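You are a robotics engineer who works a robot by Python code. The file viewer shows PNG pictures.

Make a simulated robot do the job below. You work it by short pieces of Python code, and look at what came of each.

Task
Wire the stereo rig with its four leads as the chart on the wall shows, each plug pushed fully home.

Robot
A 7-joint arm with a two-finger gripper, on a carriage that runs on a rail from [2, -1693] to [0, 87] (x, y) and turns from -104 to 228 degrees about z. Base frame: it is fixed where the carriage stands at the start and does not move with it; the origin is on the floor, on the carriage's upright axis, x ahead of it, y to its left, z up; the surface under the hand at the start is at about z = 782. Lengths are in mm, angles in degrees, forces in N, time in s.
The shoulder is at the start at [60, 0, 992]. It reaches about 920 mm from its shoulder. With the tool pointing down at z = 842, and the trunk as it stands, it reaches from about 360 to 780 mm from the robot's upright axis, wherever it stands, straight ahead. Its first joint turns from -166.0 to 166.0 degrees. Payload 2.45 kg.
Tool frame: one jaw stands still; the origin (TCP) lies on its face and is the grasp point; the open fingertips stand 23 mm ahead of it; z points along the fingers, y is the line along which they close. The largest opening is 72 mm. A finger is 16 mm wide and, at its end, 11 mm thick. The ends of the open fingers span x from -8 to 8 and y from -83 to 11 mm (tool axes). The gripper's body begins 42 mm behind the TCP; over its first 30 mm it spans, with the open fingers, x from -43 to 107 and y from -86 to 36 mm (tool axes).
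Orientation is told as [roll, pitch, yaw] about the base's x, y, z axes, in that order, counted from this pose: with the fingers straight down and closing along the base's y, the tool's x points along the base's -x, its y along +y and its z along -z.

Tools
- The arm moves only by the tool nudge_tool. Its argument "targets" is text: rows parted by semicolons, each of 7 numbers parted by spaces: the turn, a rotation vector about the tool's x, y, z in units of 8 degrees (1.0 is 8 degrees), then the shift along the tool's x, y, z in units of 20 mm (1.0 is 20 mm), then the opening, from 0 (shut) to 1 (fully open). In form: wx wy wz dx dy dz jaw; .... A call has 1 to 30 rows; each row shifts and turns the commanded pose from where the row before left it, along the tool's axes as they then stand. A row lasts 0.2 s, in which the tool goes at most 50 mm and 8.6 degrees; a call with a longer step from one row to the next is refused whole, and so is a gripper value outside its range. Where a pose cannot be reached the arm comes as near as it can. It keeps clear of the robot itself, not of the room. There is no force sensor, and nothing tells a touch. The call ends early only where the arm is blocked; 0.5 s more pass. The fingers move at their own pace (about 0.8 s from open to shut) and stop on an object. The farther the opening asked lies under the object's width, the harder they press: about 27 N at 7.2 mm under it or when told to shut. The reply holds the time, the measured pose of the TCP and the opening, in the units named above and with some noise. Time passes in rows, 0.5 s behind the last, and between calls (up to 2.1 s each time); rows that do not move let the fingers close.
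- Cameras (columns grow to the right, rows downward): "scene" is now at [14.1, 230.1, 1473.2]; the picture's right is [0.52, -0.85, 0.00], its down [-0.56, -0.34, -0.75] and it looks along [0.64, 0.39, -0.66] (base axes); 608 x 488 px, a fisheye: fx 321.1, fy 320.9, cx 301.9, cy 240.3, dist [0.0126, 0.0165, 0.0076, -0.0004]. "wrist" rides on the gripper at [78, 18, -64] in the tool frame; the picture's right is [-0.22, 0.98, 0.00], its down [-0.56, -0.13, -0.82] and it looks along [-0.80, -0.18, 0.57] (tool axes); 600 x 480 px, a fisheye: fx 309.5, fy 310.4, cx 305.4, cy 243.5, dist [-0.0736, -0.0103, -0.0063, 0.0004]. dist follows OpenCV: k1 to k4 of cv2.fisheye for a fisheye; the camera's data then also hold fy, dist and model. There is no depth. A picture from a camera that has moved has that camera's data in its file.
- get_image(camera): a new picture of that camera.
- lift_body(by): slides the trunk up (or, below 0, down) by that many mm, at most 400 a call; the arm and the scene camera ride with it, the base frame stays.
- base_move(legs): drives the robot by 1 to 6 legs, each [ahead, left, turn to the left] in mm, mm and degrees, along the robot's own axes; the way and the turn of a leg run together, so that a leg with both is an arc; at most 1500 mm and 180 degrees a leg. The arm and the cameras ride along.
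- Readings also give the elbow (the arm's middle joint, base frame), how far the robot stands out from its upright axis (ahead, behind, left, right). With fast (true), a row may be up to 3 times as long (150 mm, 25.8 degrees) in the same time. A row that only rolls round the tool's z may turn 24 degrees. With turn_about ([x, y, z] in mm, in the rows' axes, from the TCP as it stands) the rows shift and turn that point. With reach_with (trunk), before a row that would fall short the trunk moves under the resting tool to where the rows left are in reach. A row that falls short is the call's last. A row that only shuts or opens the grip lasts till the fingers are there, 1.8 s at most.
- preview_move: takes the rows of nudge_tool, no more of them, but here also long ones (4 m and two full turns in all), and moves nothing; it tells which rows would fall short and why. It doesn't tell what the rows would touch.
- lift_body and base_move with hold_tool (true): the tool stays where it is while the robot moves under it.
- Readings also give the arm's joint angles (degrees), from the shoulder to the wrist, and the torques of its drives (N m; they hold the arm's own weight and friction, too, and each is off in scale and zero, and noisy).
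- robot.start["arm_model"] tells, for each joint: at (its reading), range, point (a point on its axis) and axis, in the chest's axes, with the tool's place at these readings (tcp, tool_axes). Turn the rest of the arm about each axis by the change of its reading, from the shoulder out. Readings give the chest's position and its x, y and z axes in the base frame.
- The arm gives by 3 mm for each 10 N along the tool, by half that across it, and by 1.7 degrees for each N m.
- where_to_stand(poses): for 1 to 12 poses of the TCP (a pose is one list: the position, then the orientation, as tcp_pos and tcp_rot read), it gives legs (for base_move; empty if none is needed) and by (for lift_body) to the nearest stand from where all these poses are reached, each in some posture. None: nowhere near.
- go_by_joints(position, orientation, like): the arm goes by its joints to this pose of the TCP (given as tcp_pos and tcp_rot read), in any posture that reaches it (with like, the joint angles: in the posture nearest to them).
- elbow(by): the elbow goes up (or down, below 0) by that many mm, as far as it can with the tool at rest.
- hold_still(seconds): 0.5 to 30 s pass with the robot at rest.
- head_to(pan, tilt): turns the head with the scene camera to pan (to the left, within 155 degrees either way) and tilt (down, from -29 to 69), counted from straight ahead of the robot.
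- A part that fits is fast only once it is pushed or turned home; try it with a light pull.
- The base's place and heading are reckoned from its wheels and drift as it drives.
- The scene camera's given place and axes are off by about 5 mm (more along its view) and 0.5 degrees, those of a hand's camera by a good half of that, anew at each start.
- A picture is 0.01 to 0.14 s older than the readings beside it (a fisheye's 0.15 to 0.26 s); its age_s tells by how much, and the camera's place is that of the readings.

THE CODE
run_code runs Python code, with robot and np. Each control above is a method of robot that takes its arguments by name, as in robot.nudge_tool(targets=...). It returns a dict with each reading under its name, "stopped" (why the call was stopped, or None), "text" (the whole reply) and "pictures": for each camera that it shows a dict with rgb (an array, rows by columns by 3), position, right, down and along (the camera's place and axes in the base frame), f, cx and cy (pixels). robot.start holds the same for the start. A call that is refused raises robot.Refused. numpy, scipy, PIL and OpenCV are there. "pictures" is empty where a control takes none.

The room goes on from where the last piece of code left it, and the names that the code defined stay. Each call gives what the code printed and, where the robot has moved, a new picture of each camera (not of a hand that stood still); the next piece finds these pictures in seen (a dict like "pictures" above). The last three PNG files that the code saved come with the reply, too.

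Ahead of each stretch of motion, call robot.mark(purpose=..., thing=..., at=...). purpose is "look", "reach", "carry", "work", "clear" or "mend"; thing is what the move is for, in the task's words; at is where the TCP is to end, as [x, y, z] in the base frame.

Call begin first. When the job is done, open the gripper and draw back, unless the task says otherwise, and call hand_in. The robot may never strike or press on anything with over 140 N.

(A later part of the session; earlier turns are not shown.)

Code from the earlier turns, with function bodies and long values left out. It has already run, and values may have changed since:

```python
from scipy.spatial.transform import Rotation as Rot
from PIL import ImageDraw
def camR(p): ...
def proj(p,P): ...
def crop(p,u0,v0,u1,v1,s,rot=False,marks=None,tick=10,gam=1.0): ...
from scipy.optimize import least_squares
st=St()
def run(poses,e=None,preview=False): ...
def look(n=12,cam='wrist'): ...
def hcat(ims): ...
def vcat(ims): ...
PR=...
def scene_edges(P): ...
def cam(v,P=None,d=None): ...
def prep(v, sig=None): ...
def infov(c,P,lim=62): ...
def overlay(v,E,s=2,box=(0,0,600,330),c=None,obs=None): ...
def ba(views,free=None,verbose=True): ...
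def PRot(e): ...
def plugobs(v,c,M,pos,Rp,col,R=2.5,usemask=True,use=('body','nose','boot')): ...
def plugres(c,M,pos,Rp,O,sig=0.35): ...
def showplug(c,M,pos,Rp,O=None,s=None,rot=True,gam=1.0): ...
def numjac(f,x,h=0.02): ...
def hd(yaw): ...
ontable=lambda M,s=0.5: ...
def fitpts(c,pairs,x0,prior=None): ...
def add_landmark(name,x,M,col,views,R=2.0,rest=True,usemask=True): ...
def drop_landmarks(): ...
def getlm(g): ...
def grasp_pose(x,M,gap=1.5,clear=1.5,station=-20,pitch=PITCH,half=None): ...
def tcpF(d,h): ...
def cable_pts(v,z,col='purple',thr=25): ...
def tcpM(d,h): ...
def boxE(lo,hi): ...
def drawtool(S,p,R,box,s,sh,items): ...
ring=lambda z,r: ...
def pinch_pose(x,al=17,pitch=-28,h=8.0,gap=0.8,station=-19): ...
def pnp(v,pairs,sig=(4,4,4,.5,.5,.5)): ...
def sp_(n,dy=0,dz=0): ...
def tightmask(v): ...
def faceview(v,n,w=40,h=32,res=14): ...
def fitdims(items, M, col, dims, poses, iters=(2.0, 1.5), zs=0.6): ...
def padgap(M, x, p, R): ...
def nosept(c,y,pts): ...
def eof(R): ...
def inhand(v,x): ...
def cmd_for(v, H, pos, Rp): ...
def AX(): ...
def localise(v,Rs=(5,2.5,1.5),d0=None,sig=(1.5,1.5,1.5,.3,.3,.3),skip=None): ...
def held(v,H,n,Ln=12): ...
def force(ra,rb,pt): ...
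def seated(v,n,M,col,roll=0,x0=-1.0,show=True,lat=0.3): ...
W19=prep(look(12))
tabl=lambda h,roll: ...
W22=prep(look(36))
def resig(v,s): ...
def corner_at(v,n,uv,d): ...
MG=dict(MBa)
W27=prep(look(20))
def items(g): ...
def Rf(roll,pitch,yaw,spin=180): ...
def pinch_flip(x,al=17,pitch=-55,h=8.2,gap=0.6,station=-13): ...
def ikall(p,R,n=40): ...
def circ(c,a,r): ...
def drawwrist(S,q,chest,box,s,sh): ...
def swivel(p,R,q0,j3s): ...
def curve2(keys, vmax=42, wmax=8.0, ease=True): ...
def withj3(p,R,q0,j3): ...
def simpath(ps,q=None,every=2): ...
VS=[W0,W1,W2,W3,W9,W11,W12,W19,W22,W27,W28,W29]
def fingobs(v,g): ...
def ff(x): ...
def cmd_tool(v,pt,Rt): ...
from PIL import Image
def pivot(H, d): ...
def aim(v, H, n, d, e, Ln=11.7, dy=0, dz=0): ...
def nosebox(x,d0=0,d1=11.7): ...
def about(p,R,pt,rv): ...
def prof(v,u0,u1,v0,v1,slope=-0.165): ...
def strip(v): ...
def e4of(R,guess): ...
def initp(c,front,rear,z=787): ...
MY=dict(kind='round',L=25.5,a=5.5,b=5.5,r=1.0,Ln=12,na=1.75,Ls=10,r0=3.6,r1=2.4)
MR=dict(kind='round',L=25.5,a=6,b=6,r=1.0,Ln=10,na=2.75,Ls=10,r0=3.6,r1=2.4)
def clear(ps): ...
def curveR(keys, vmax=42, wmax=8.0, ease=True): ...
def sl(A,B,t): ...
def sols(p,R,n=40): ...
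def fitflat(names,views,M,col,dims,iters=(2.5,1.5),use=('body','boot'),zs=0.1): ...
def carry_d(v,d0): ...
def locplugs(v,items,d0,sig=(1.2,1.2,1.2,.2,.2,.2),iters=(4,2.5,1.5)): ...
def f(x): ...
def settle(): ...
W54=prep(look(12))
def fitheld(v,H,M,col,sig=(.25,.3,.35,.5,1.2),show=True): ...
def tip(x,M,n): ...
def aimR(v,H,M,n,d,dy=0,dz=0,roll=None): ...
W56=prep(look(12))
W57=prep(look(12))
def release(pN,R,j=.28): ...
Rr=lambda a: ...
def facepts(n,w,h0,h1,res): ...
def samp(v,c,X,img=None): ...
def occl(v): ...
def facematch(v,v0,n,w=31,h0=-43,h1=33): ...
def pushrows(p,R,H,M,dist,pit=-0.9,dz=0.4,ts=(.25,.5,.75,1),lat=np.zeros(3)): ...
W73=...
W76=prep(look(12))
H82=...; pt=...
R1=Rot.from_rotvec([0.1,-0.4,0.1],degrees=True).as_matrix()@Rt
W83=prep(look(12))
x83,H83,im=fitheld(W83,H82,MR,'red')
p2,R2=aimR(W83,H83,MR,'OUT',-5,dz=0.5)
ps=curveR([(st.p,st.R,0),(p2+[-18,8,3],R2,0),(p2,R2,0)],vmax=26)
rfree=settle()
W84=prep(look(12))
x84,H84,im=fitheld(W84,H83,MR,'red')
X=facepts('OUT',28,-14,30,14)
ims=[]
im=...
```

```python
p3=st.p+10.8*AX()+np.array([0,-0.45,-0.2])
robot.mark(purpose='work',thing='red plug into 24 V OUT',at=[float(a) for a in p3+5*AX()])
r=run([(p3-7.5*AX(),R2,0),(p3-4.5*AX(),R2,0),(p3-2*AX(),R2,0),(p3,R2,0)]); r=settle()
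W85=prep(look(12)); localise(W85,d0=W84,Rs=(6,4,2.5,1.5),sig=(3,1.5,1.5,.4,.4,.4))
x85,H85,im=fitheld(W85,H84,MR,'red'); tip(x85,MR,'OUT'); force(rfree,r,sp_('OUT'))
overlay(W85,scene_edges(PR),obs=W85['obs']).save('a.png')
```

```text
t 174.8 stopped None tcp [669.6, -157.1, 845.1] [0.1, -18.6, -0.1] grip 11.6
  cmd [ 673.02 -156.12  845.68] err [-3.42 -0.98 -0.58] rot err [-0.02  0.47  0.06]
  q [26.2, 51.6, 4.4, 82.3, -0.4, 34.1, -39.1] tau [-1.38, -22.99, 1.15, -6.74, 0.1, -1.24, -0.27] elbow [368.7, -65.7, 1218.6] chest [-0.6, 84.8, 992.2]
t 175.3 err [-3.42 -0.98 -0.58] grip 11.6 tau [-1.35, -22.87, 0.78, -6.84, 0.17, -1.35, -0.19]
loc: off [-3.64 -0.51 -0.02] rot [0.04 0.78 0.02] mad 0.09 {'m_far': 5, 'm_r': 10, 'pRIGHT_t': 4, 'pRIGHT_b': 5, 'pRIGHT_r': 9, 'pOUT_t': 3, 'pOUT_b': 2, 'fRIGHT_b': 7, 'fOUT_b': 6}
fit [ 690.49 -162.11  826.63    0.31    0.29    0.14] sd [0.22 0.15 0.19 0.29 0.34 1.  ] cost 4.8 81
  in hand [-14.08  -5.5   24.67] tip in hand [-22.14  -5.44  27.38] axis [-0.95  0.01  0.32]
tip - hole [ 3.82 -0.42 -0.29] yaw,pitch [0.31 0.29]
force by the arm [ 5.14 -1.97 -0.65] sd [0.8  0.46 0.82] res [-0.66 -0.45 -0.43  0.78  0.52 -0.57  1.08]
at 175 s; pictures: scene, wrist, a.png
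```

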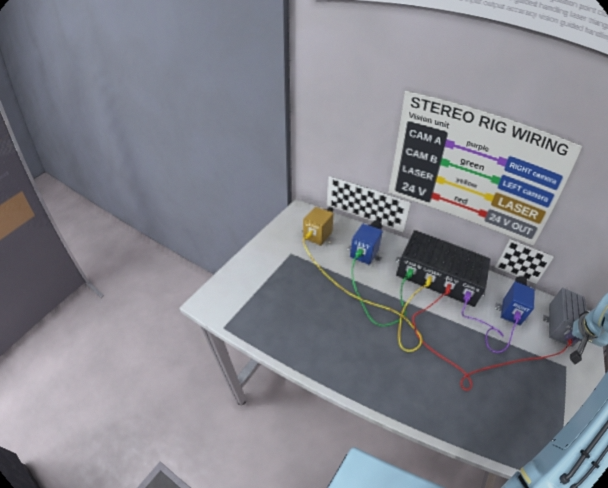

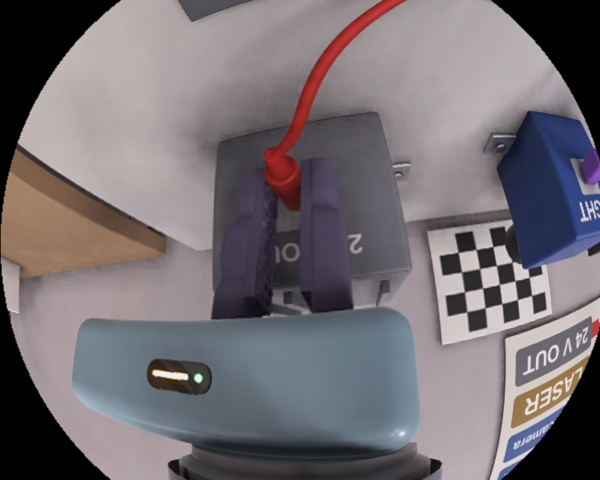

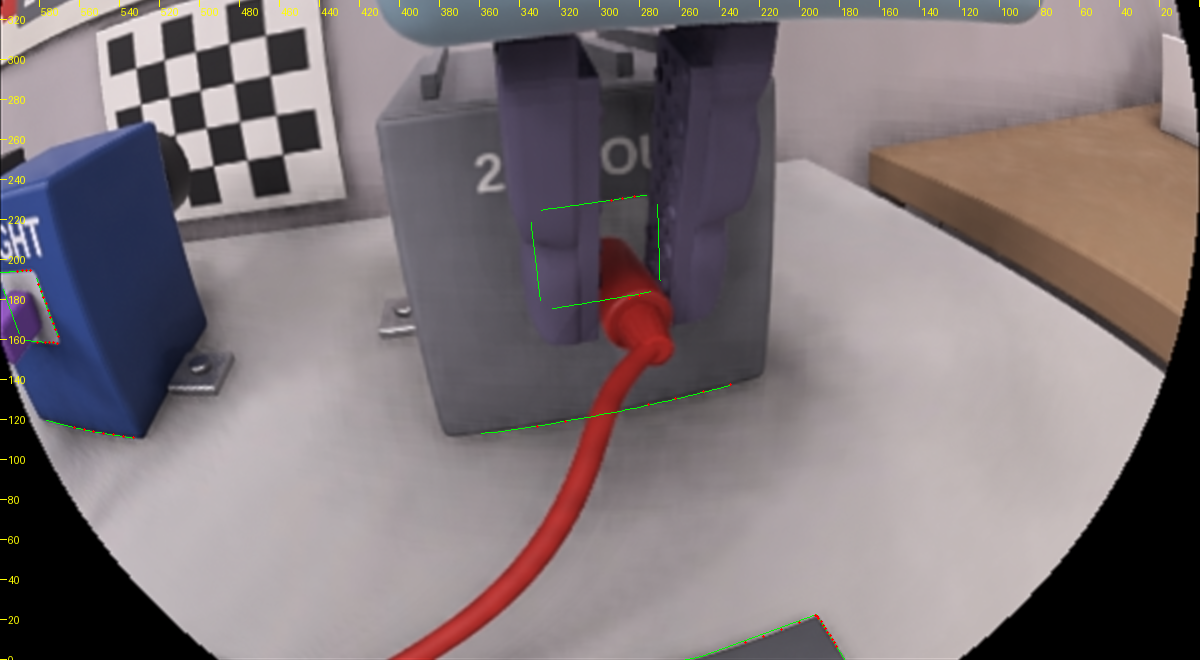

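```python
ps=pushrows(p3,R2,H85,MR,9.8,pit=-1.2,dz=0.45,ts=(.33,.66,1),lat=np.array([0,0.15,0])); r=run(ps); r=settle()
W86=prep(look(12)); localise(W86,d0=W85,Rs=(8,6,4,2.5,1.5),sig=(3,1.5,1.5,.6,.6,.6))
x86=held(W86,H84,'OUT',8.5); force(rfree,r,sp_('OUT')); print('shoulder',x86[:3]-sp_('OUT'))
hcat([crop(W76,250,140,330,250,6,rot=True,gam=.6),crop(W86,250,140,330,250,6,rot=True,gam=.6),overlay(W86,scene_edges(PR),3,(200,90,420,300),obs=W86['obs'])]).save('a.png')
```

```text
t 176.1 stopped None tcp [674.4, -156.7, 846.1] [0.3, -19.2, -0.5] grip 11.6
  cmd [ 682.44 -155.95  845.62] err [-8.04 -0.75  0.48] rot err [ 0.17  1.07 -0.27]
  q [26.1, 52.2, 4.6, 81.1, -0.3, 34.2, -38.9] tau [-4.83, -24.1, 1.75, -9.55, 0.75, -2.78, -0.24] elbow [371.9, -64.1, 1208.6] chest [-0.5, 85.4, 991.7]
t 176.6 err [-8.04 -0.75  0.48] grip 11.6 tau [-4.43, -24.06, 2.09, -9.38, 0.65, -2.71, -0.31]
loc: off [-7.4  -0.65 -0.32] rot [ 0.28  1.43 -0.25] mad 0.07 {'m_far': 3, 'm_r': 6, 'pRIGHT_t': 2, 'pRIGHT_b': 4, 'pRIGHT_r': 8, 'pOUT_t': 3, 'fRIGHT_b': 7, 'fOUT_b': 9}
pred [ 696.3  -162.19  826.49   -0.05   -0.31    0.37] tip-sock [ 9.63 -0.55 -0.35]
force by the arm [14.85 -2.08 -1.71] sd [0.8  0.46 0.81] res [-2.2  -1.36 -2.15  2.33  1.16 -1.88 -0.44]
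shoulder [ 1.13 -0.55 -0.39]
at 177 s; pictures: scene, wrist, a.png
```

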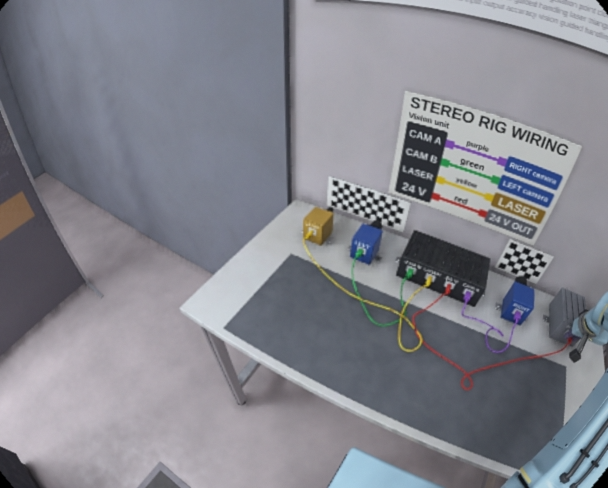

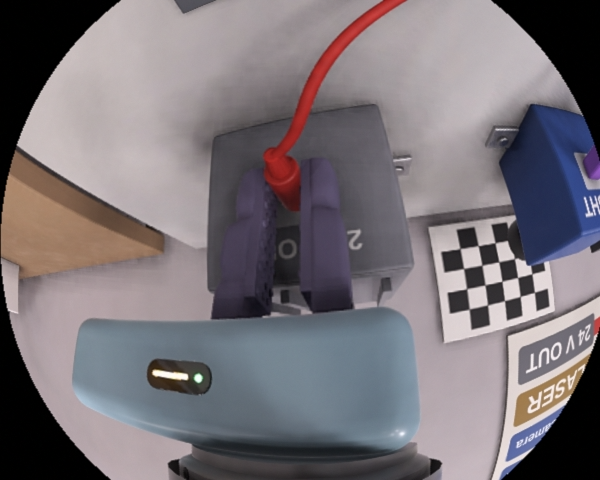

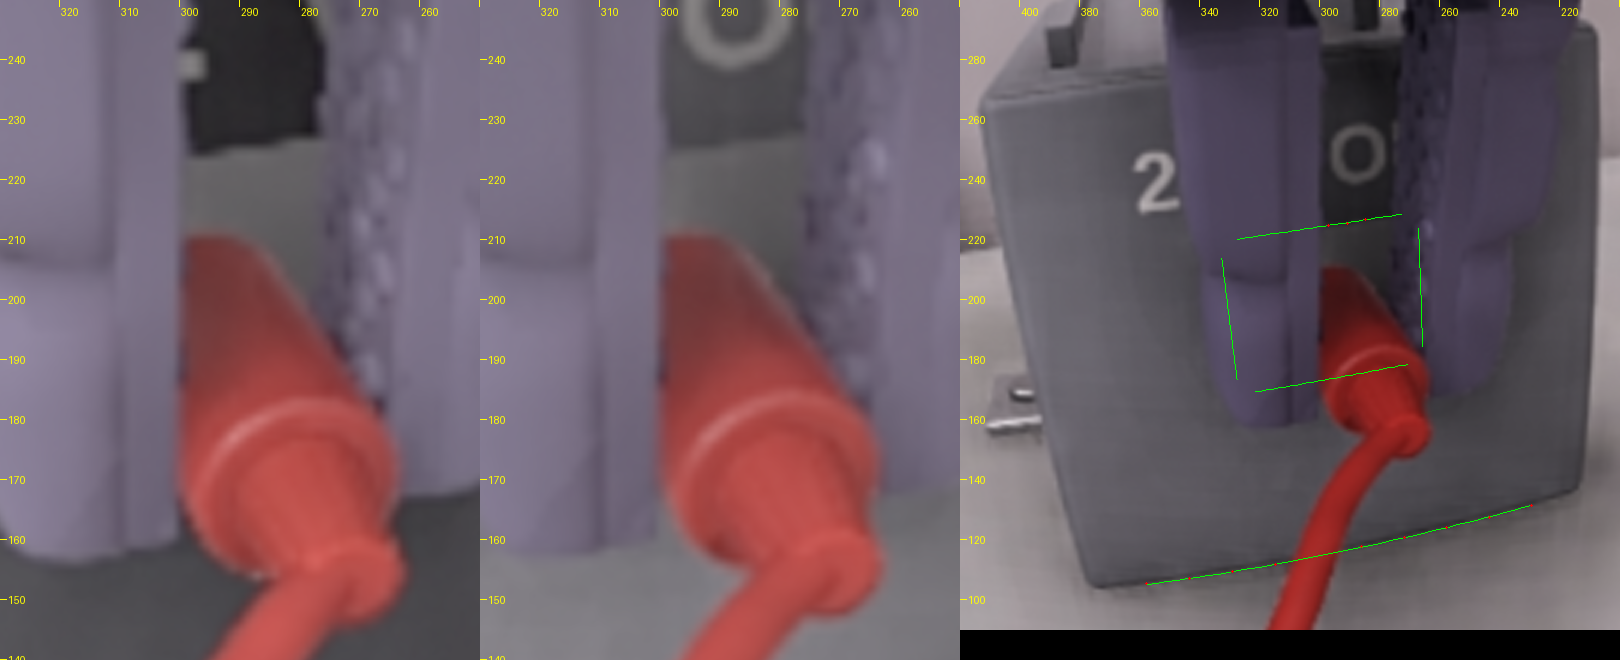

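```python
pN=np.array([677.0,-156.0,845.5])
robot.mark(purpose='work',thing='light pull on red plug in 24 V OUT',at=[float(a) for a in pN-4*AX()])
r=run([(pN,R2,0),(pN-4.0*AX(),R2,0)]); r=settle()
W87=prep(look(12)); localise(W87,d0=W84,Rs=(8,6,4,2.5,1.5),sig=(3,1.5,1.5,.6,.6,.6))
x87=held(W87,H84,'OUT',8.5); force(rfree,r,sp_('OUT'))
hcat([crop(W86,250,140,330,250,6,rot=True,gam=.6),crop(W87,250,140,330,250,6,rot=True,gam=.6)]).save('a.png')
```

```text
t 177.3 stopped None tcp [674.0, -156.7, 846.0] [0.0, -19.4, -0.1] grip 11.6
  cmd [ 673.   -156.01  845.5 ] err [ 1.   -0.69  0.5 ] rot err [-0.12 -0.33  0.03]
  q [26.2, 51.8, 4.7, 81.8, -0.2, 33.4, -39.0] tau [0.96, -21.39, 0.25, -3.27, -0.2, 0.83, -0.27] elbow [368.5, -65.4, 1214.1] chest [-0.3, 83.7, 992.4]
t 177.8 err [ 0.9  -0.69  0.5 ] grip 11.6 tau [0.58, -21.79, 0.18, -2.87, -0.25, 0.88, -0.21]
loc: off [ 1.67 -0.58 -0.29] rot [-0.02  0.09  0.1 ] mad 0.1 {'m_far': 3, 'm_r': 5, 'pRIGHT_t': 2, 'pRIGHT_b': 4, 'pRIGHT_r': 10, 'pOUT_t': 3, 'pOUT_b': 2, 'fRIGHT_b': 7, 'fOUT_b': 8}
pred [ 696.02 -162.15  826.48    0.3    -0.46    0.08] tip-sock [ 9.35 -0.46 -0.33]
force by the arm [-8.94  1.56  2.07] sd [0.8  0.46 0.82] res [ 0.78  0.71  0.75 -1.29 -0.36  1.08  0.67]
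at 178 s; pictures: scene, wrist, a.png
```

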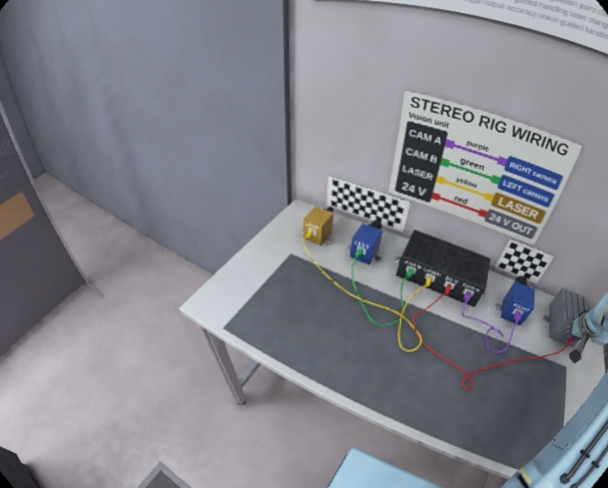

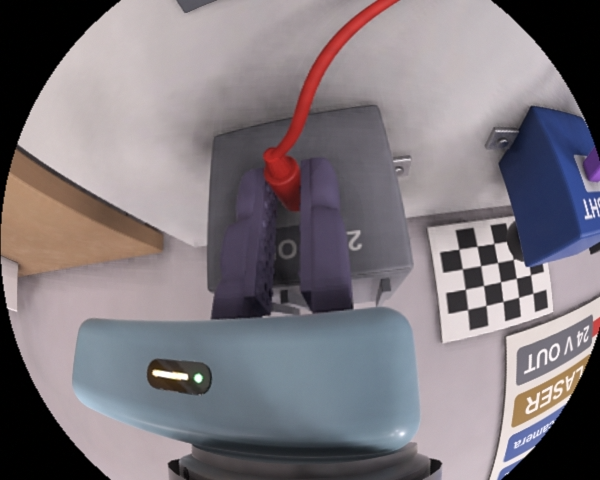

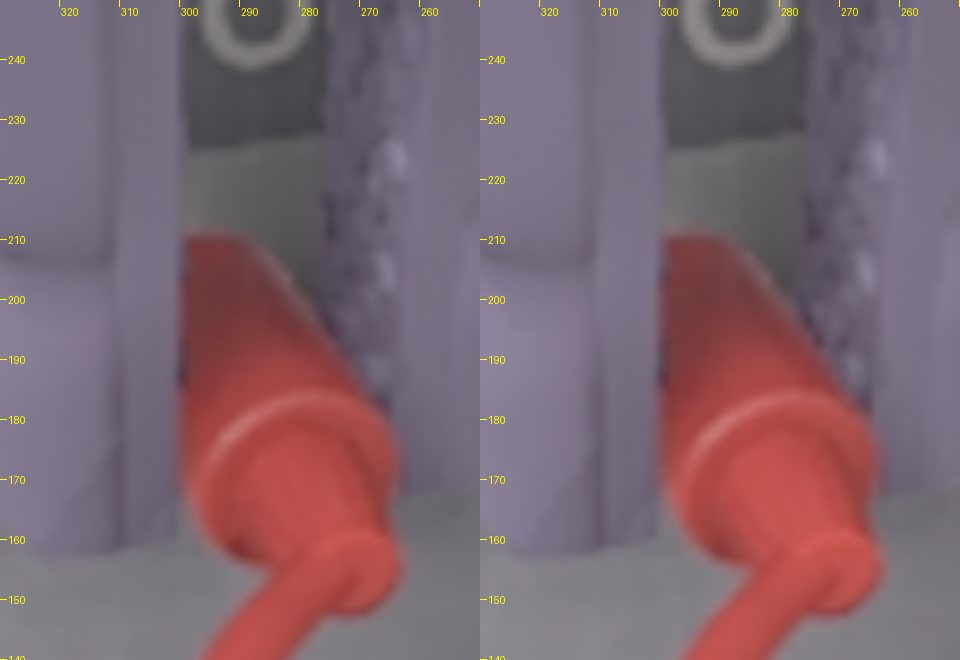

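```python
ims=[]
for v,n,M,col in ((W54,'A',MG,'purple'),(W76,'A',MG,'purple'),(W83,'RIGHT',MG,'purple'),(W73,'RIGHT',MG,'purple'),(W56,'B',MG,'green'),(W76,'B',MG,'green'),(W76,'L',MY,'yellow')):
    print(n); x,im=seated(v,n,M,col,roll=0,x0=0); ims.append(im.resize((400,400)))
vcat([hcat(ims[:4]),hcat(ims[4:])]).save('a.png')
```

```text
A
fit [694.13 177.04 826.76  -0.08   0.03   0.55] sd [0.39 0.28 0.16 0.82 0.47 1.03] cost 4.6 71
  shoulder - plate [-0.68 -0.    0.01]
A
fit [694.07 177.15 826.74   0.06   0.51  -0.39] sd [0.32 0.22 0.17 0.58 0.42 0.83] cost 14.8 129
  shoulder - plate [-0.73  0.11 -0.01]
RIGHT
fit [695.11  17.8  826.85   0.42   0.33   0.61] sd [0.69 0.23 0.24 0.66 0.72 1.77] cost 6.3 50
  shoulder - plate [0.05 0.08 0.04]
RIGHT
fit [695.21  17.7  826.9    0.09   0.32   2.07] sd [0.34 0.29 0.17 0.95 0.52 1.19] cost 8.7 72
  shoulder - plate [ 0.15 -0.03  0.08]
B
fit [694.41 356.59 826.71   0.48   3.11   0.87] sd [0.44 0.12 0.19 0.32 0.43 1.06] cost 23.0 114
  shoulder - plate [-0.12  0.08 -0.04]
B
fit [694.43 356.6  826.93   0.05   1.87   1.12] sd [0.34 0.23 0.17 0.65 0.44 0.91] cost 25.3 114
  shoulder - plate [-0.1   0.09  0.17]
L
fit [695.47 296.93 826.44   0.25   0.55  -0.  ] sd [0.4  0.11 0.18 0.27 0.37 1.99] cost 10.9 130
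  shoulder - plate [ 0.85  0.14 -0.31]
at 178 s; pictures: a.png
```

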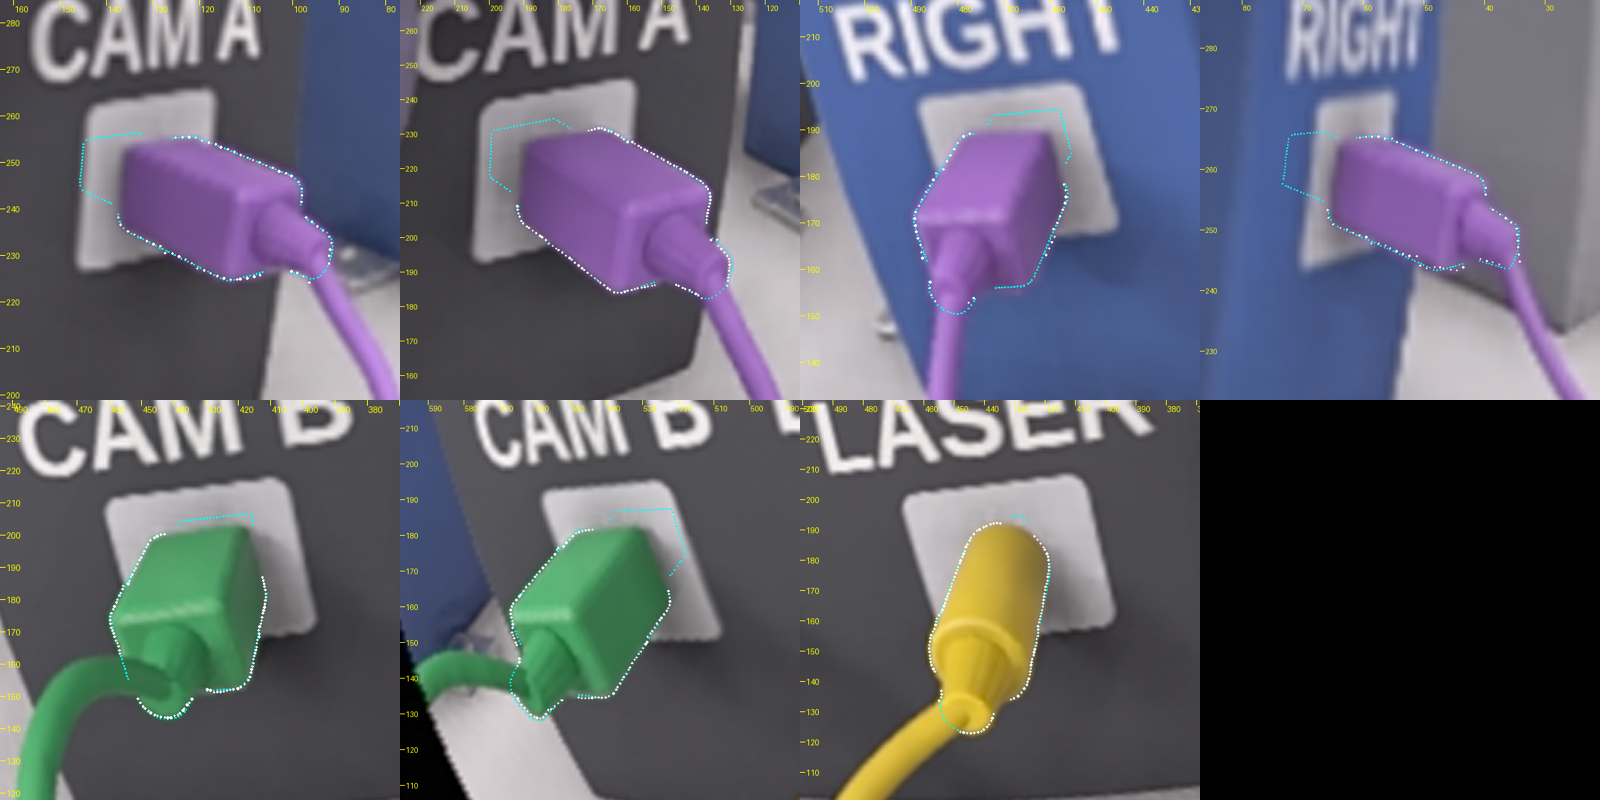

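```python
for i in range(17,88):
    v=globals().get('W%d'%i)
    if v is None or 'rays' not in v: continue
    c=cam(v); out=[]
    for n in ('A','RIGHT','B','LEFT'):
        X=np.array([sp_(n)-13*AX()]); 
        if not infov(c,X)[0]: continue
        u=proj(c,X)[0]; d=c['position']-sp_(n)
        if 10<u[0]<590 and 10<u[1]<470 and np.linalg.norm(d)<290 and not v['mask'][int(u[1]),int(u[0])]: out.append((n,u.round().astype(int).tolist(),d.round().astype(int).tolist()))
    if out: print(i,out)
```

```text
17 [('A', [279, 160], [-122, 51, -16])]
18 [('A', [279, 160], [-122, 50, -16])]
19 [('A', [291, 116], [-137, 80, -6])]
22 [('A', [420, 439], [-169, -103, 2])]
23 [('RIGHT', [294, 180], [-144, 52, -14])]
24 [('RIGHT', [290, 171], [-139, 54, -13])]
25 [('RIGHT', [284, 162], [-126, 56, -15])]
26 [('RIGHT', [284, 162], [-127, 53, -14])]
27 [('A', [411, 142], [-200, -16, 113]), ('RIGHT', [225, 61], [-200, 144, 113])]
28 [('LEFT', [114, 263], [-126, -160, 31])]
29 [('B', [508, 390], [-169, 78, 123]), ('LEFT', [531, 145], [-169, -81, 123])]
30 [('B', [534, 404], [-171, 82, 96]), ('LEFT', [557, 141], [-171, -77, 96])]
31 [('B', [539, 404], [-171, 81, 91]), ('LEFT', [561, 136], [-171, -78, 91])]
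32 [('LEFT', [301, 112], [-73, -132, 11])]
33 [('LEFT', [287, 153], [-52, -131, -3])]
34 [('LEFT', [291, 166], [-45, -131, -2])]
35 [('LEFT', [293, 180], [-38, -131, -3])]
36 [('LEFT', [294, 189], [-35, -130, -9])]
37 [('LEFT', [294, 192], [-34, -129, -10])]
38 [('LEFT', [293, 193], [-33, -128, -11])]
39 [('LEFT', [294, 194], [-34, -129, -10])]
41 [('B', [460, 399], [-132, 83, 135]), ('LEFT', [484, 137], [-132, -76, 135])]
42 [('B', [493, 437], [-131, 89, 91]), ('LEFT', [529, 127], [-131, -71, 91])]
43 [('B', [492, 436], [-132, 89, 93]), ('LEFT', [528, 129], [-132, -70, 93])]
44 [('B', [302, 112], [-72, -133, 5])]
45 [('B', [289, 150], [-55, -130, -10])]
46 [('B', [291, 165], [-47, -131, -10])]
47 [('B', [295, 201], [-30, -138, -10])]
54 [('A', [119, 241], [-146, 145, 59]), ('B', [423, 191], [-145, -35, 59])]
55 [('A', [111, 238], [-135, 144, 59]), ('B', [431, 183], [-134, -35, 59])]
56 [('A', [103, 235], [-127, 144, 59]), ('B', [433, 176], [-127, -35, 59])]
57 [('A', [93, 231], [-118, 145, 58]), ('B', [437, 165], [-118, -35, 58])]
58 [('A', [93, 232], [-118, 145, 58]), ('B', [437, 165], [-118, -35, 58])]
59 [('A', [92, 231], [-118, 143, 58]), ('B', [437, 166], [-118, -36, 58])]
67 [('LEFT', [124, 431], [-126, 156, 48])]
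68 [('LEFT', [124, 433], [-126, 154, 48])]
73 [('A', [191, 223], [-140, 84, 61]), ('RIGHT', [53, 255], [-140, 243, 61]), ('B', [527, 179], [-139, -96, 61])]
74 [('A', [179, 219], [-129, 84, 59]), ('RIGHT', [44, 255], [-129, 243, 59]), ('B', [535, 171], [-128, -96, 59])]
75 [('A', [173, 215], [-123, 84, 60]), ('RIGHT', [40, 252], [-124, 243, 60]), ('B', [538, 166], [-123, -95, 60])]
76 [('A', [165, 210], [-116, 85, 60]), ('RIGHT', [36, 250], [-117, 245, 60]), ('B', [544, 158], [-116, -94, 60])]
77 [('A', [165, 210], [-117, 84, 59]), ('RIGHT', [35, 250], [-117, 243, 59]), ('B', [543, 159], [-117, -95, 59])]
78 [('A', [165, 210], [-117, 84, 58]), ('RIGHT', [35, 250], [-118, 243, 58]), ('B', [543, 159], [-117, -96, 58])]
83 [('RIGHT', [472, 173], [-181, -81, 86])]
84 [('RIGHT', [588, 173], [-133, -155, 58])]
at 178 s; pictures: none, as the robot has not moved
```

```python
def seatedN(views,n,M,col,x0=0):
    s0=sp_(n); x=np.r_[s0+x0*AX(),PR['psi'],0,0]; C=[cam(v) for v in views]
    for R in (3,2,1.5):
        O=[plugobs(v,c,M,x[:3],PRot(x[3:]),col,R=R,use=('body','boot')) for v,c in zip(views,C)]
        def f(y):
            res=[(y[1:3]-s0[1:3])/.4,(y[3:6]-[PR['psi'],0,0])/np.array([1.5,1.5,3]),y[6:]/0.05]
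            for i,(c,o) in enumerate(zip(C,O)):
                c=dict(c); Cm=camR(c)@Rot.from_rotvec([y[6+2*i],y[7+2*i],0],degrees=True).as_matrix(); c.update(right=Cm[:,0],down=Cm[:,1],along=Cm[:,2])
                res.append(plugres(c,M,y[:3],PRot(y[3:6]),o))
            return np.concatenate(res)
        s=least_squares(f,np.r_[x,np.zeros(2*len(views))],jac=lambda y:numjac(f,y),max_nfev=20); x=s.x[:6]
    print(n,'shoulder-plate',x[:3]-s0,'rear end',x[:3]-PRot(x[3:])[:,0]*M['L']-s0,'ang',x[3:],'sd',np.sqrt(np.diag(np.linalg.inv(s.jac.T@s.jac)))[:3],'cost',round(2*s.cost,1),len(s.fun))
    return hcat([showplug(c,M,x[:3],PRot(x[3:]),o,gam=.7).resize((320,320)) for c,o in zip(C,O)])
ims=[seatedN([W19,W22,W27,W57,W76],'A',MG,'purple'),seatedN([W27,W73,W76,W83,W84],'RIGHT',MG,'purple'),seatedN([W54,W57,W73,W76],'B',MG,'green')]
vcat(ims).save('a.png')
hcat([crop(W19,255,85,335,165,7,gam=.6),crop(W22,385,400,465,480,7,gam=.6)]).save('b.png')
```

```text
A shoulder-plate [-0.46  0.24  0.03] rear end [-26.82  -0.05  -0.16] ang [ 0.62 -0.4   0.97] sd [0.15 0.13 0.09] cost 77.7 446
RIGHT shoulder-plate [ 0.13 -0.04  0.07] rear end [-26.24   0.01   0.19] ang [-0.11  0.27  2.89] sd [0.19 0.19 0.12] cost 32.5 241
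B shoulder-plate [-0.34  0.14 -0.07] rear end [-26.67  -0.14   1.38] ang [0.6  3.17 1.63] sd [0.21 0.12 0.12] cost 69.9 405
at 178 s; pictures: a.png, b.png
```

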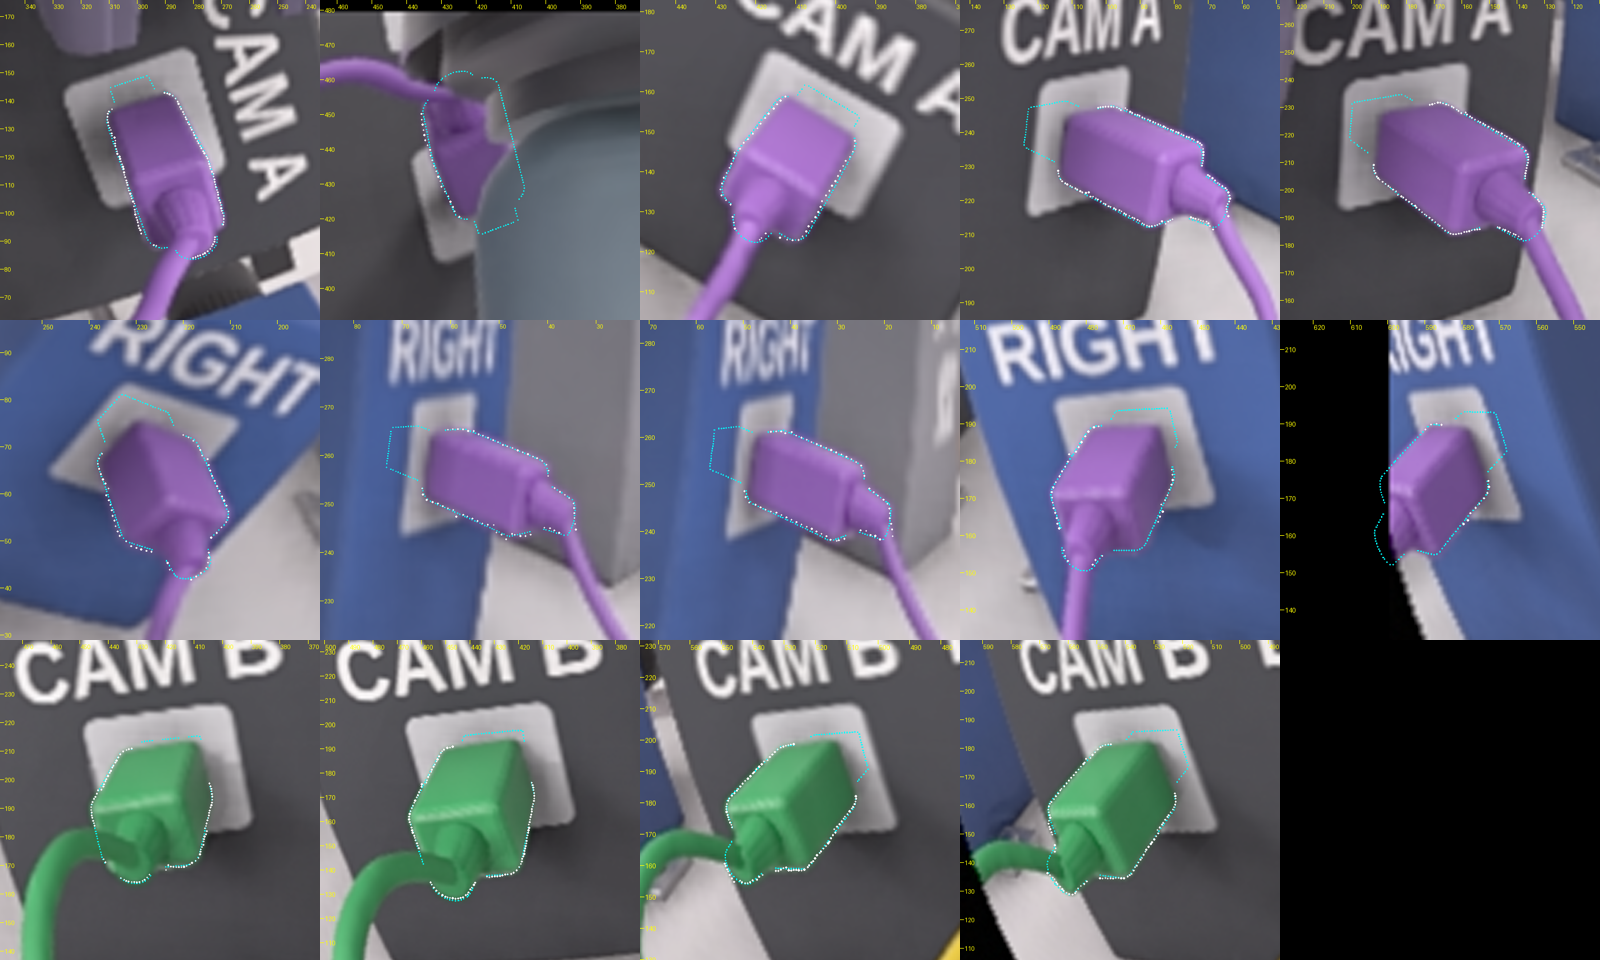

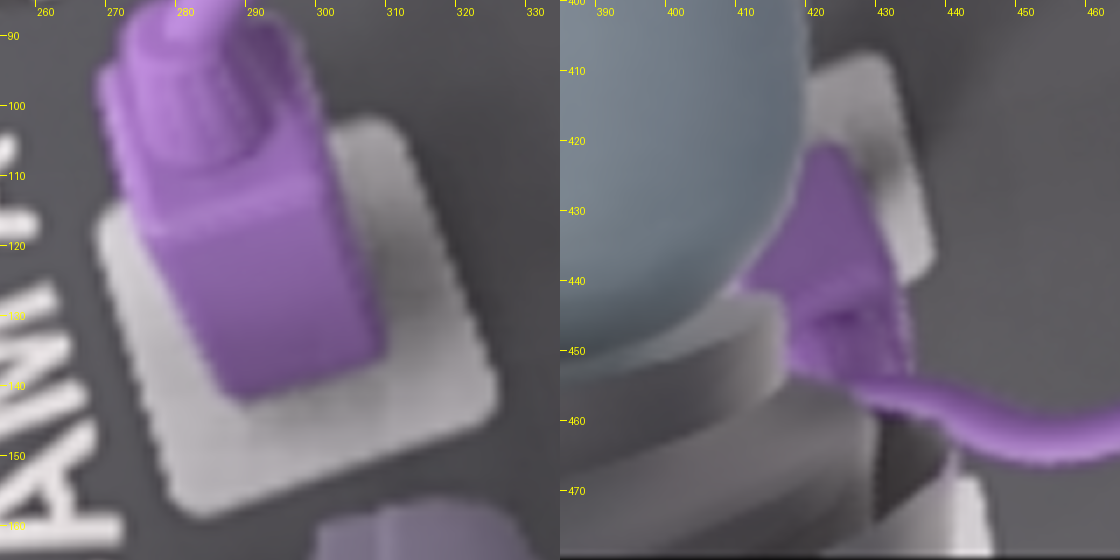

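```python
rel=release(pN,R2); pw=rel[-1][0]
pe=pw+np.array([-110,25,95])
ps2=curveR([(pw,R2,.28),(pw+[-22,3,32],R2,.45),(pe,R2,1.0)],vmax=36)
robot.mark(purpose='clear',thing='red plug in 24 V OUT',at=[float(a) for a in pe])
r=run(rel+ps2); settle()
W88=prep(look(12)); localise(W88,Rs=(8,5,2.5,1.5))
x,im=seated(W88,'OUT',MR,'red',roll=0,x0=0.8)
S=look(10,'scene')
crop(S,280,180,608,420,4).save('s.png')
hcat([Image.fromarray(W88['rgb'].astype(np.uint8)[::-1,::-1]).resize((900,720),Image.LANCZOS),im]).save('w.png')
```

```text
t 180.5 stopped None tcp [560.1, -129.6, 953.9] [0.0, -18.7, -0.5] grip 71.9
  cmd [ 562.43 -129.22  953.74] err [-2.33 -0.38  0.16] rot err [-0.11  0.37 -0.37]
  q [30.7, 29.8, 6.7, 105.1, 1.0, 33.2, -41.1] tau [-1.23, -16.86, 0.62, -5.41, -0.01, -0.38, -0.26] elbow [264.7, -31.2, 1325.0] chest [-0.8, 83.9, 992.4]
t 181.0 err [-2.03 -0.28  0.06] grip 71.9 tau [-1.06, -16.78, 0.42, -5.19, 0.03, -0.44, -0.24]
loc: off [ 0.19 -0.84 -0.23] rot [ 0.03  0.87 -0.15] mad 0.11 {'m_far': 24, 'm_r': 18, 'pA_t': 5, 'pA_b': 1, 'pA_r': 6, 'pRIGHT_t': 10, 'pRIGHT_b': 4, 'pRIGHT_l': 5, 'pRIGHT_r': 9, 'pOUT_t': 7, 'pOUT_b': 5, 'pOUT_l': 9, 'pOUT_r': 9, 'fRIGHT_b': 9, 'fOUT_b': 8, 'fC_b': 6}
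fit [ 695.45 -161.67  826.83    0.04    0.39   -0.  ] sd [0.64 0.17 0.29 0.48 0.8  1.99] cost 3.1 68
  shoulder - plate [ 0.29 -0.03 -0.05]
at 181 s; pictures: scene, wrist, s.png, w.png
```

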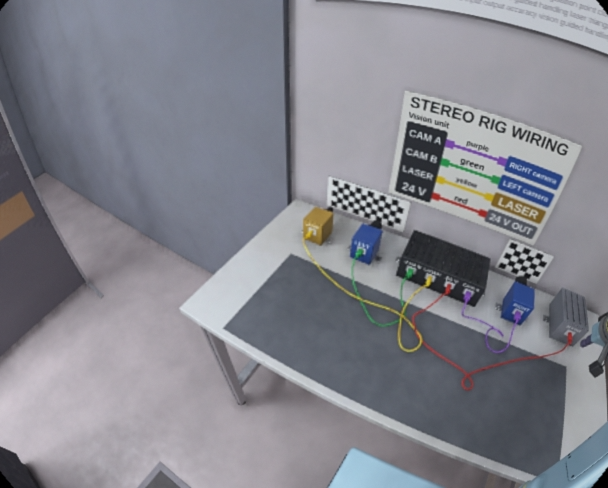

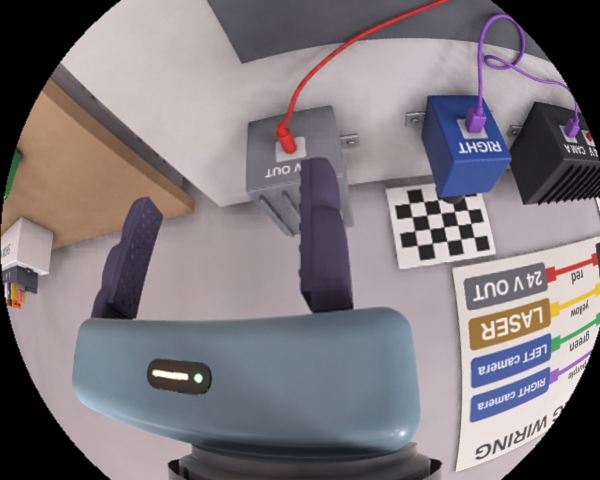

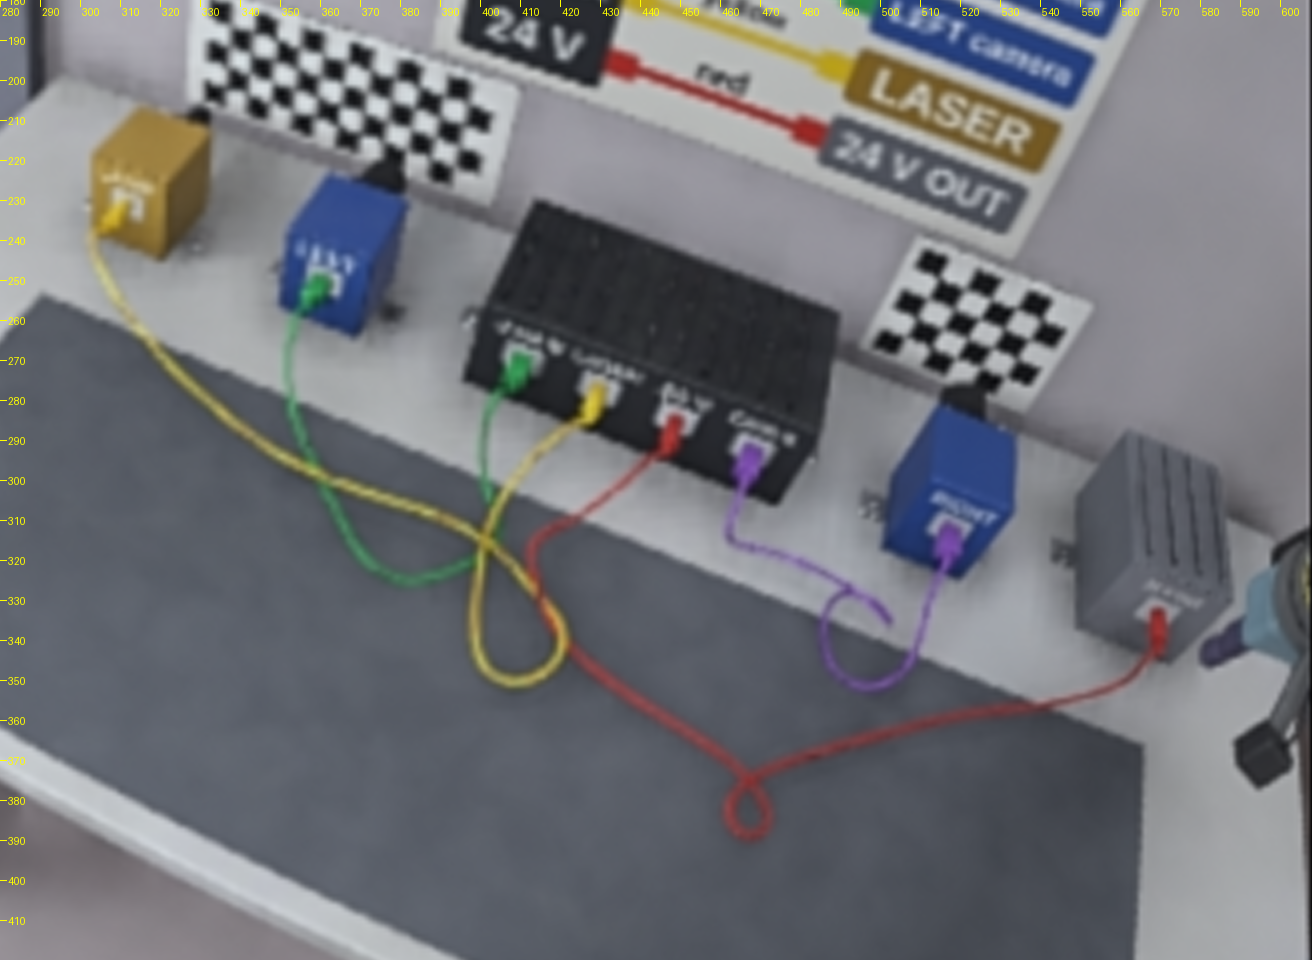

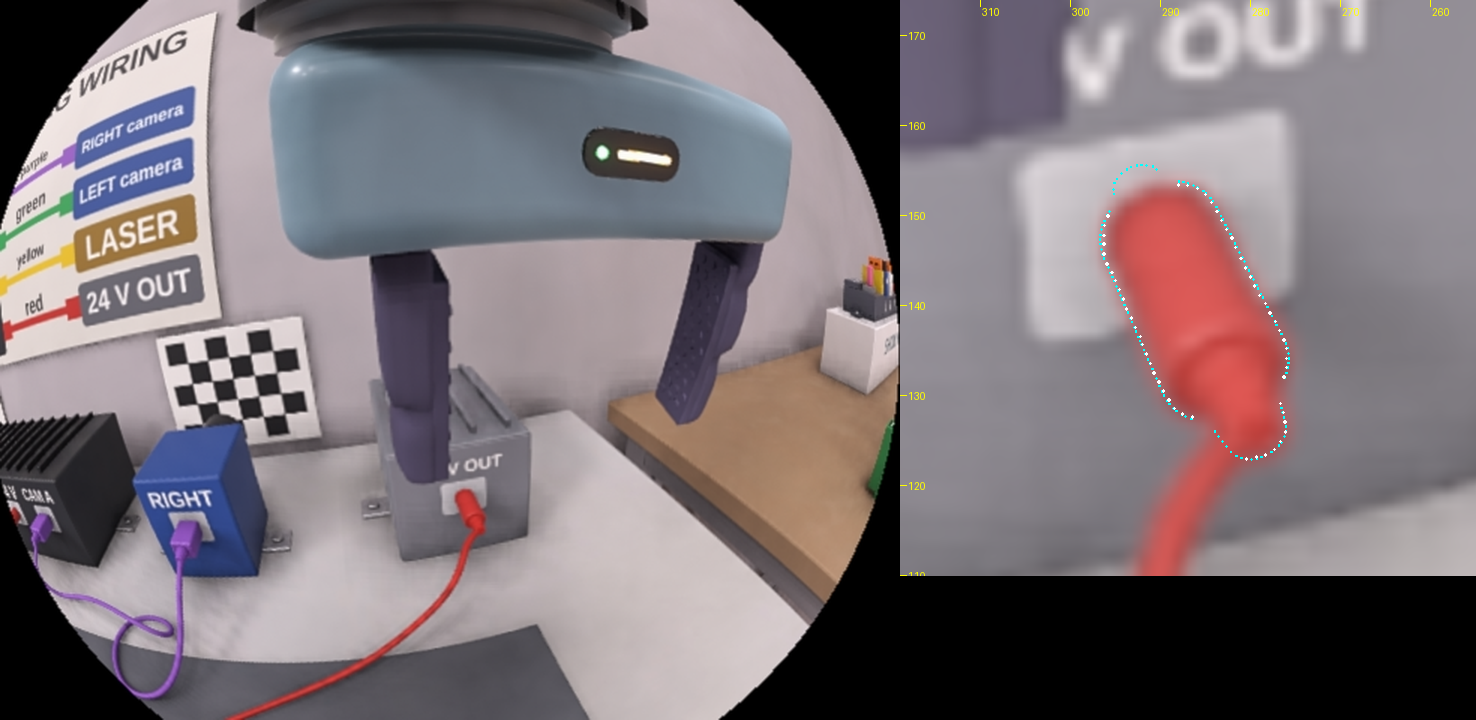

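Request:
hand_in()

```text
Handed in.
```

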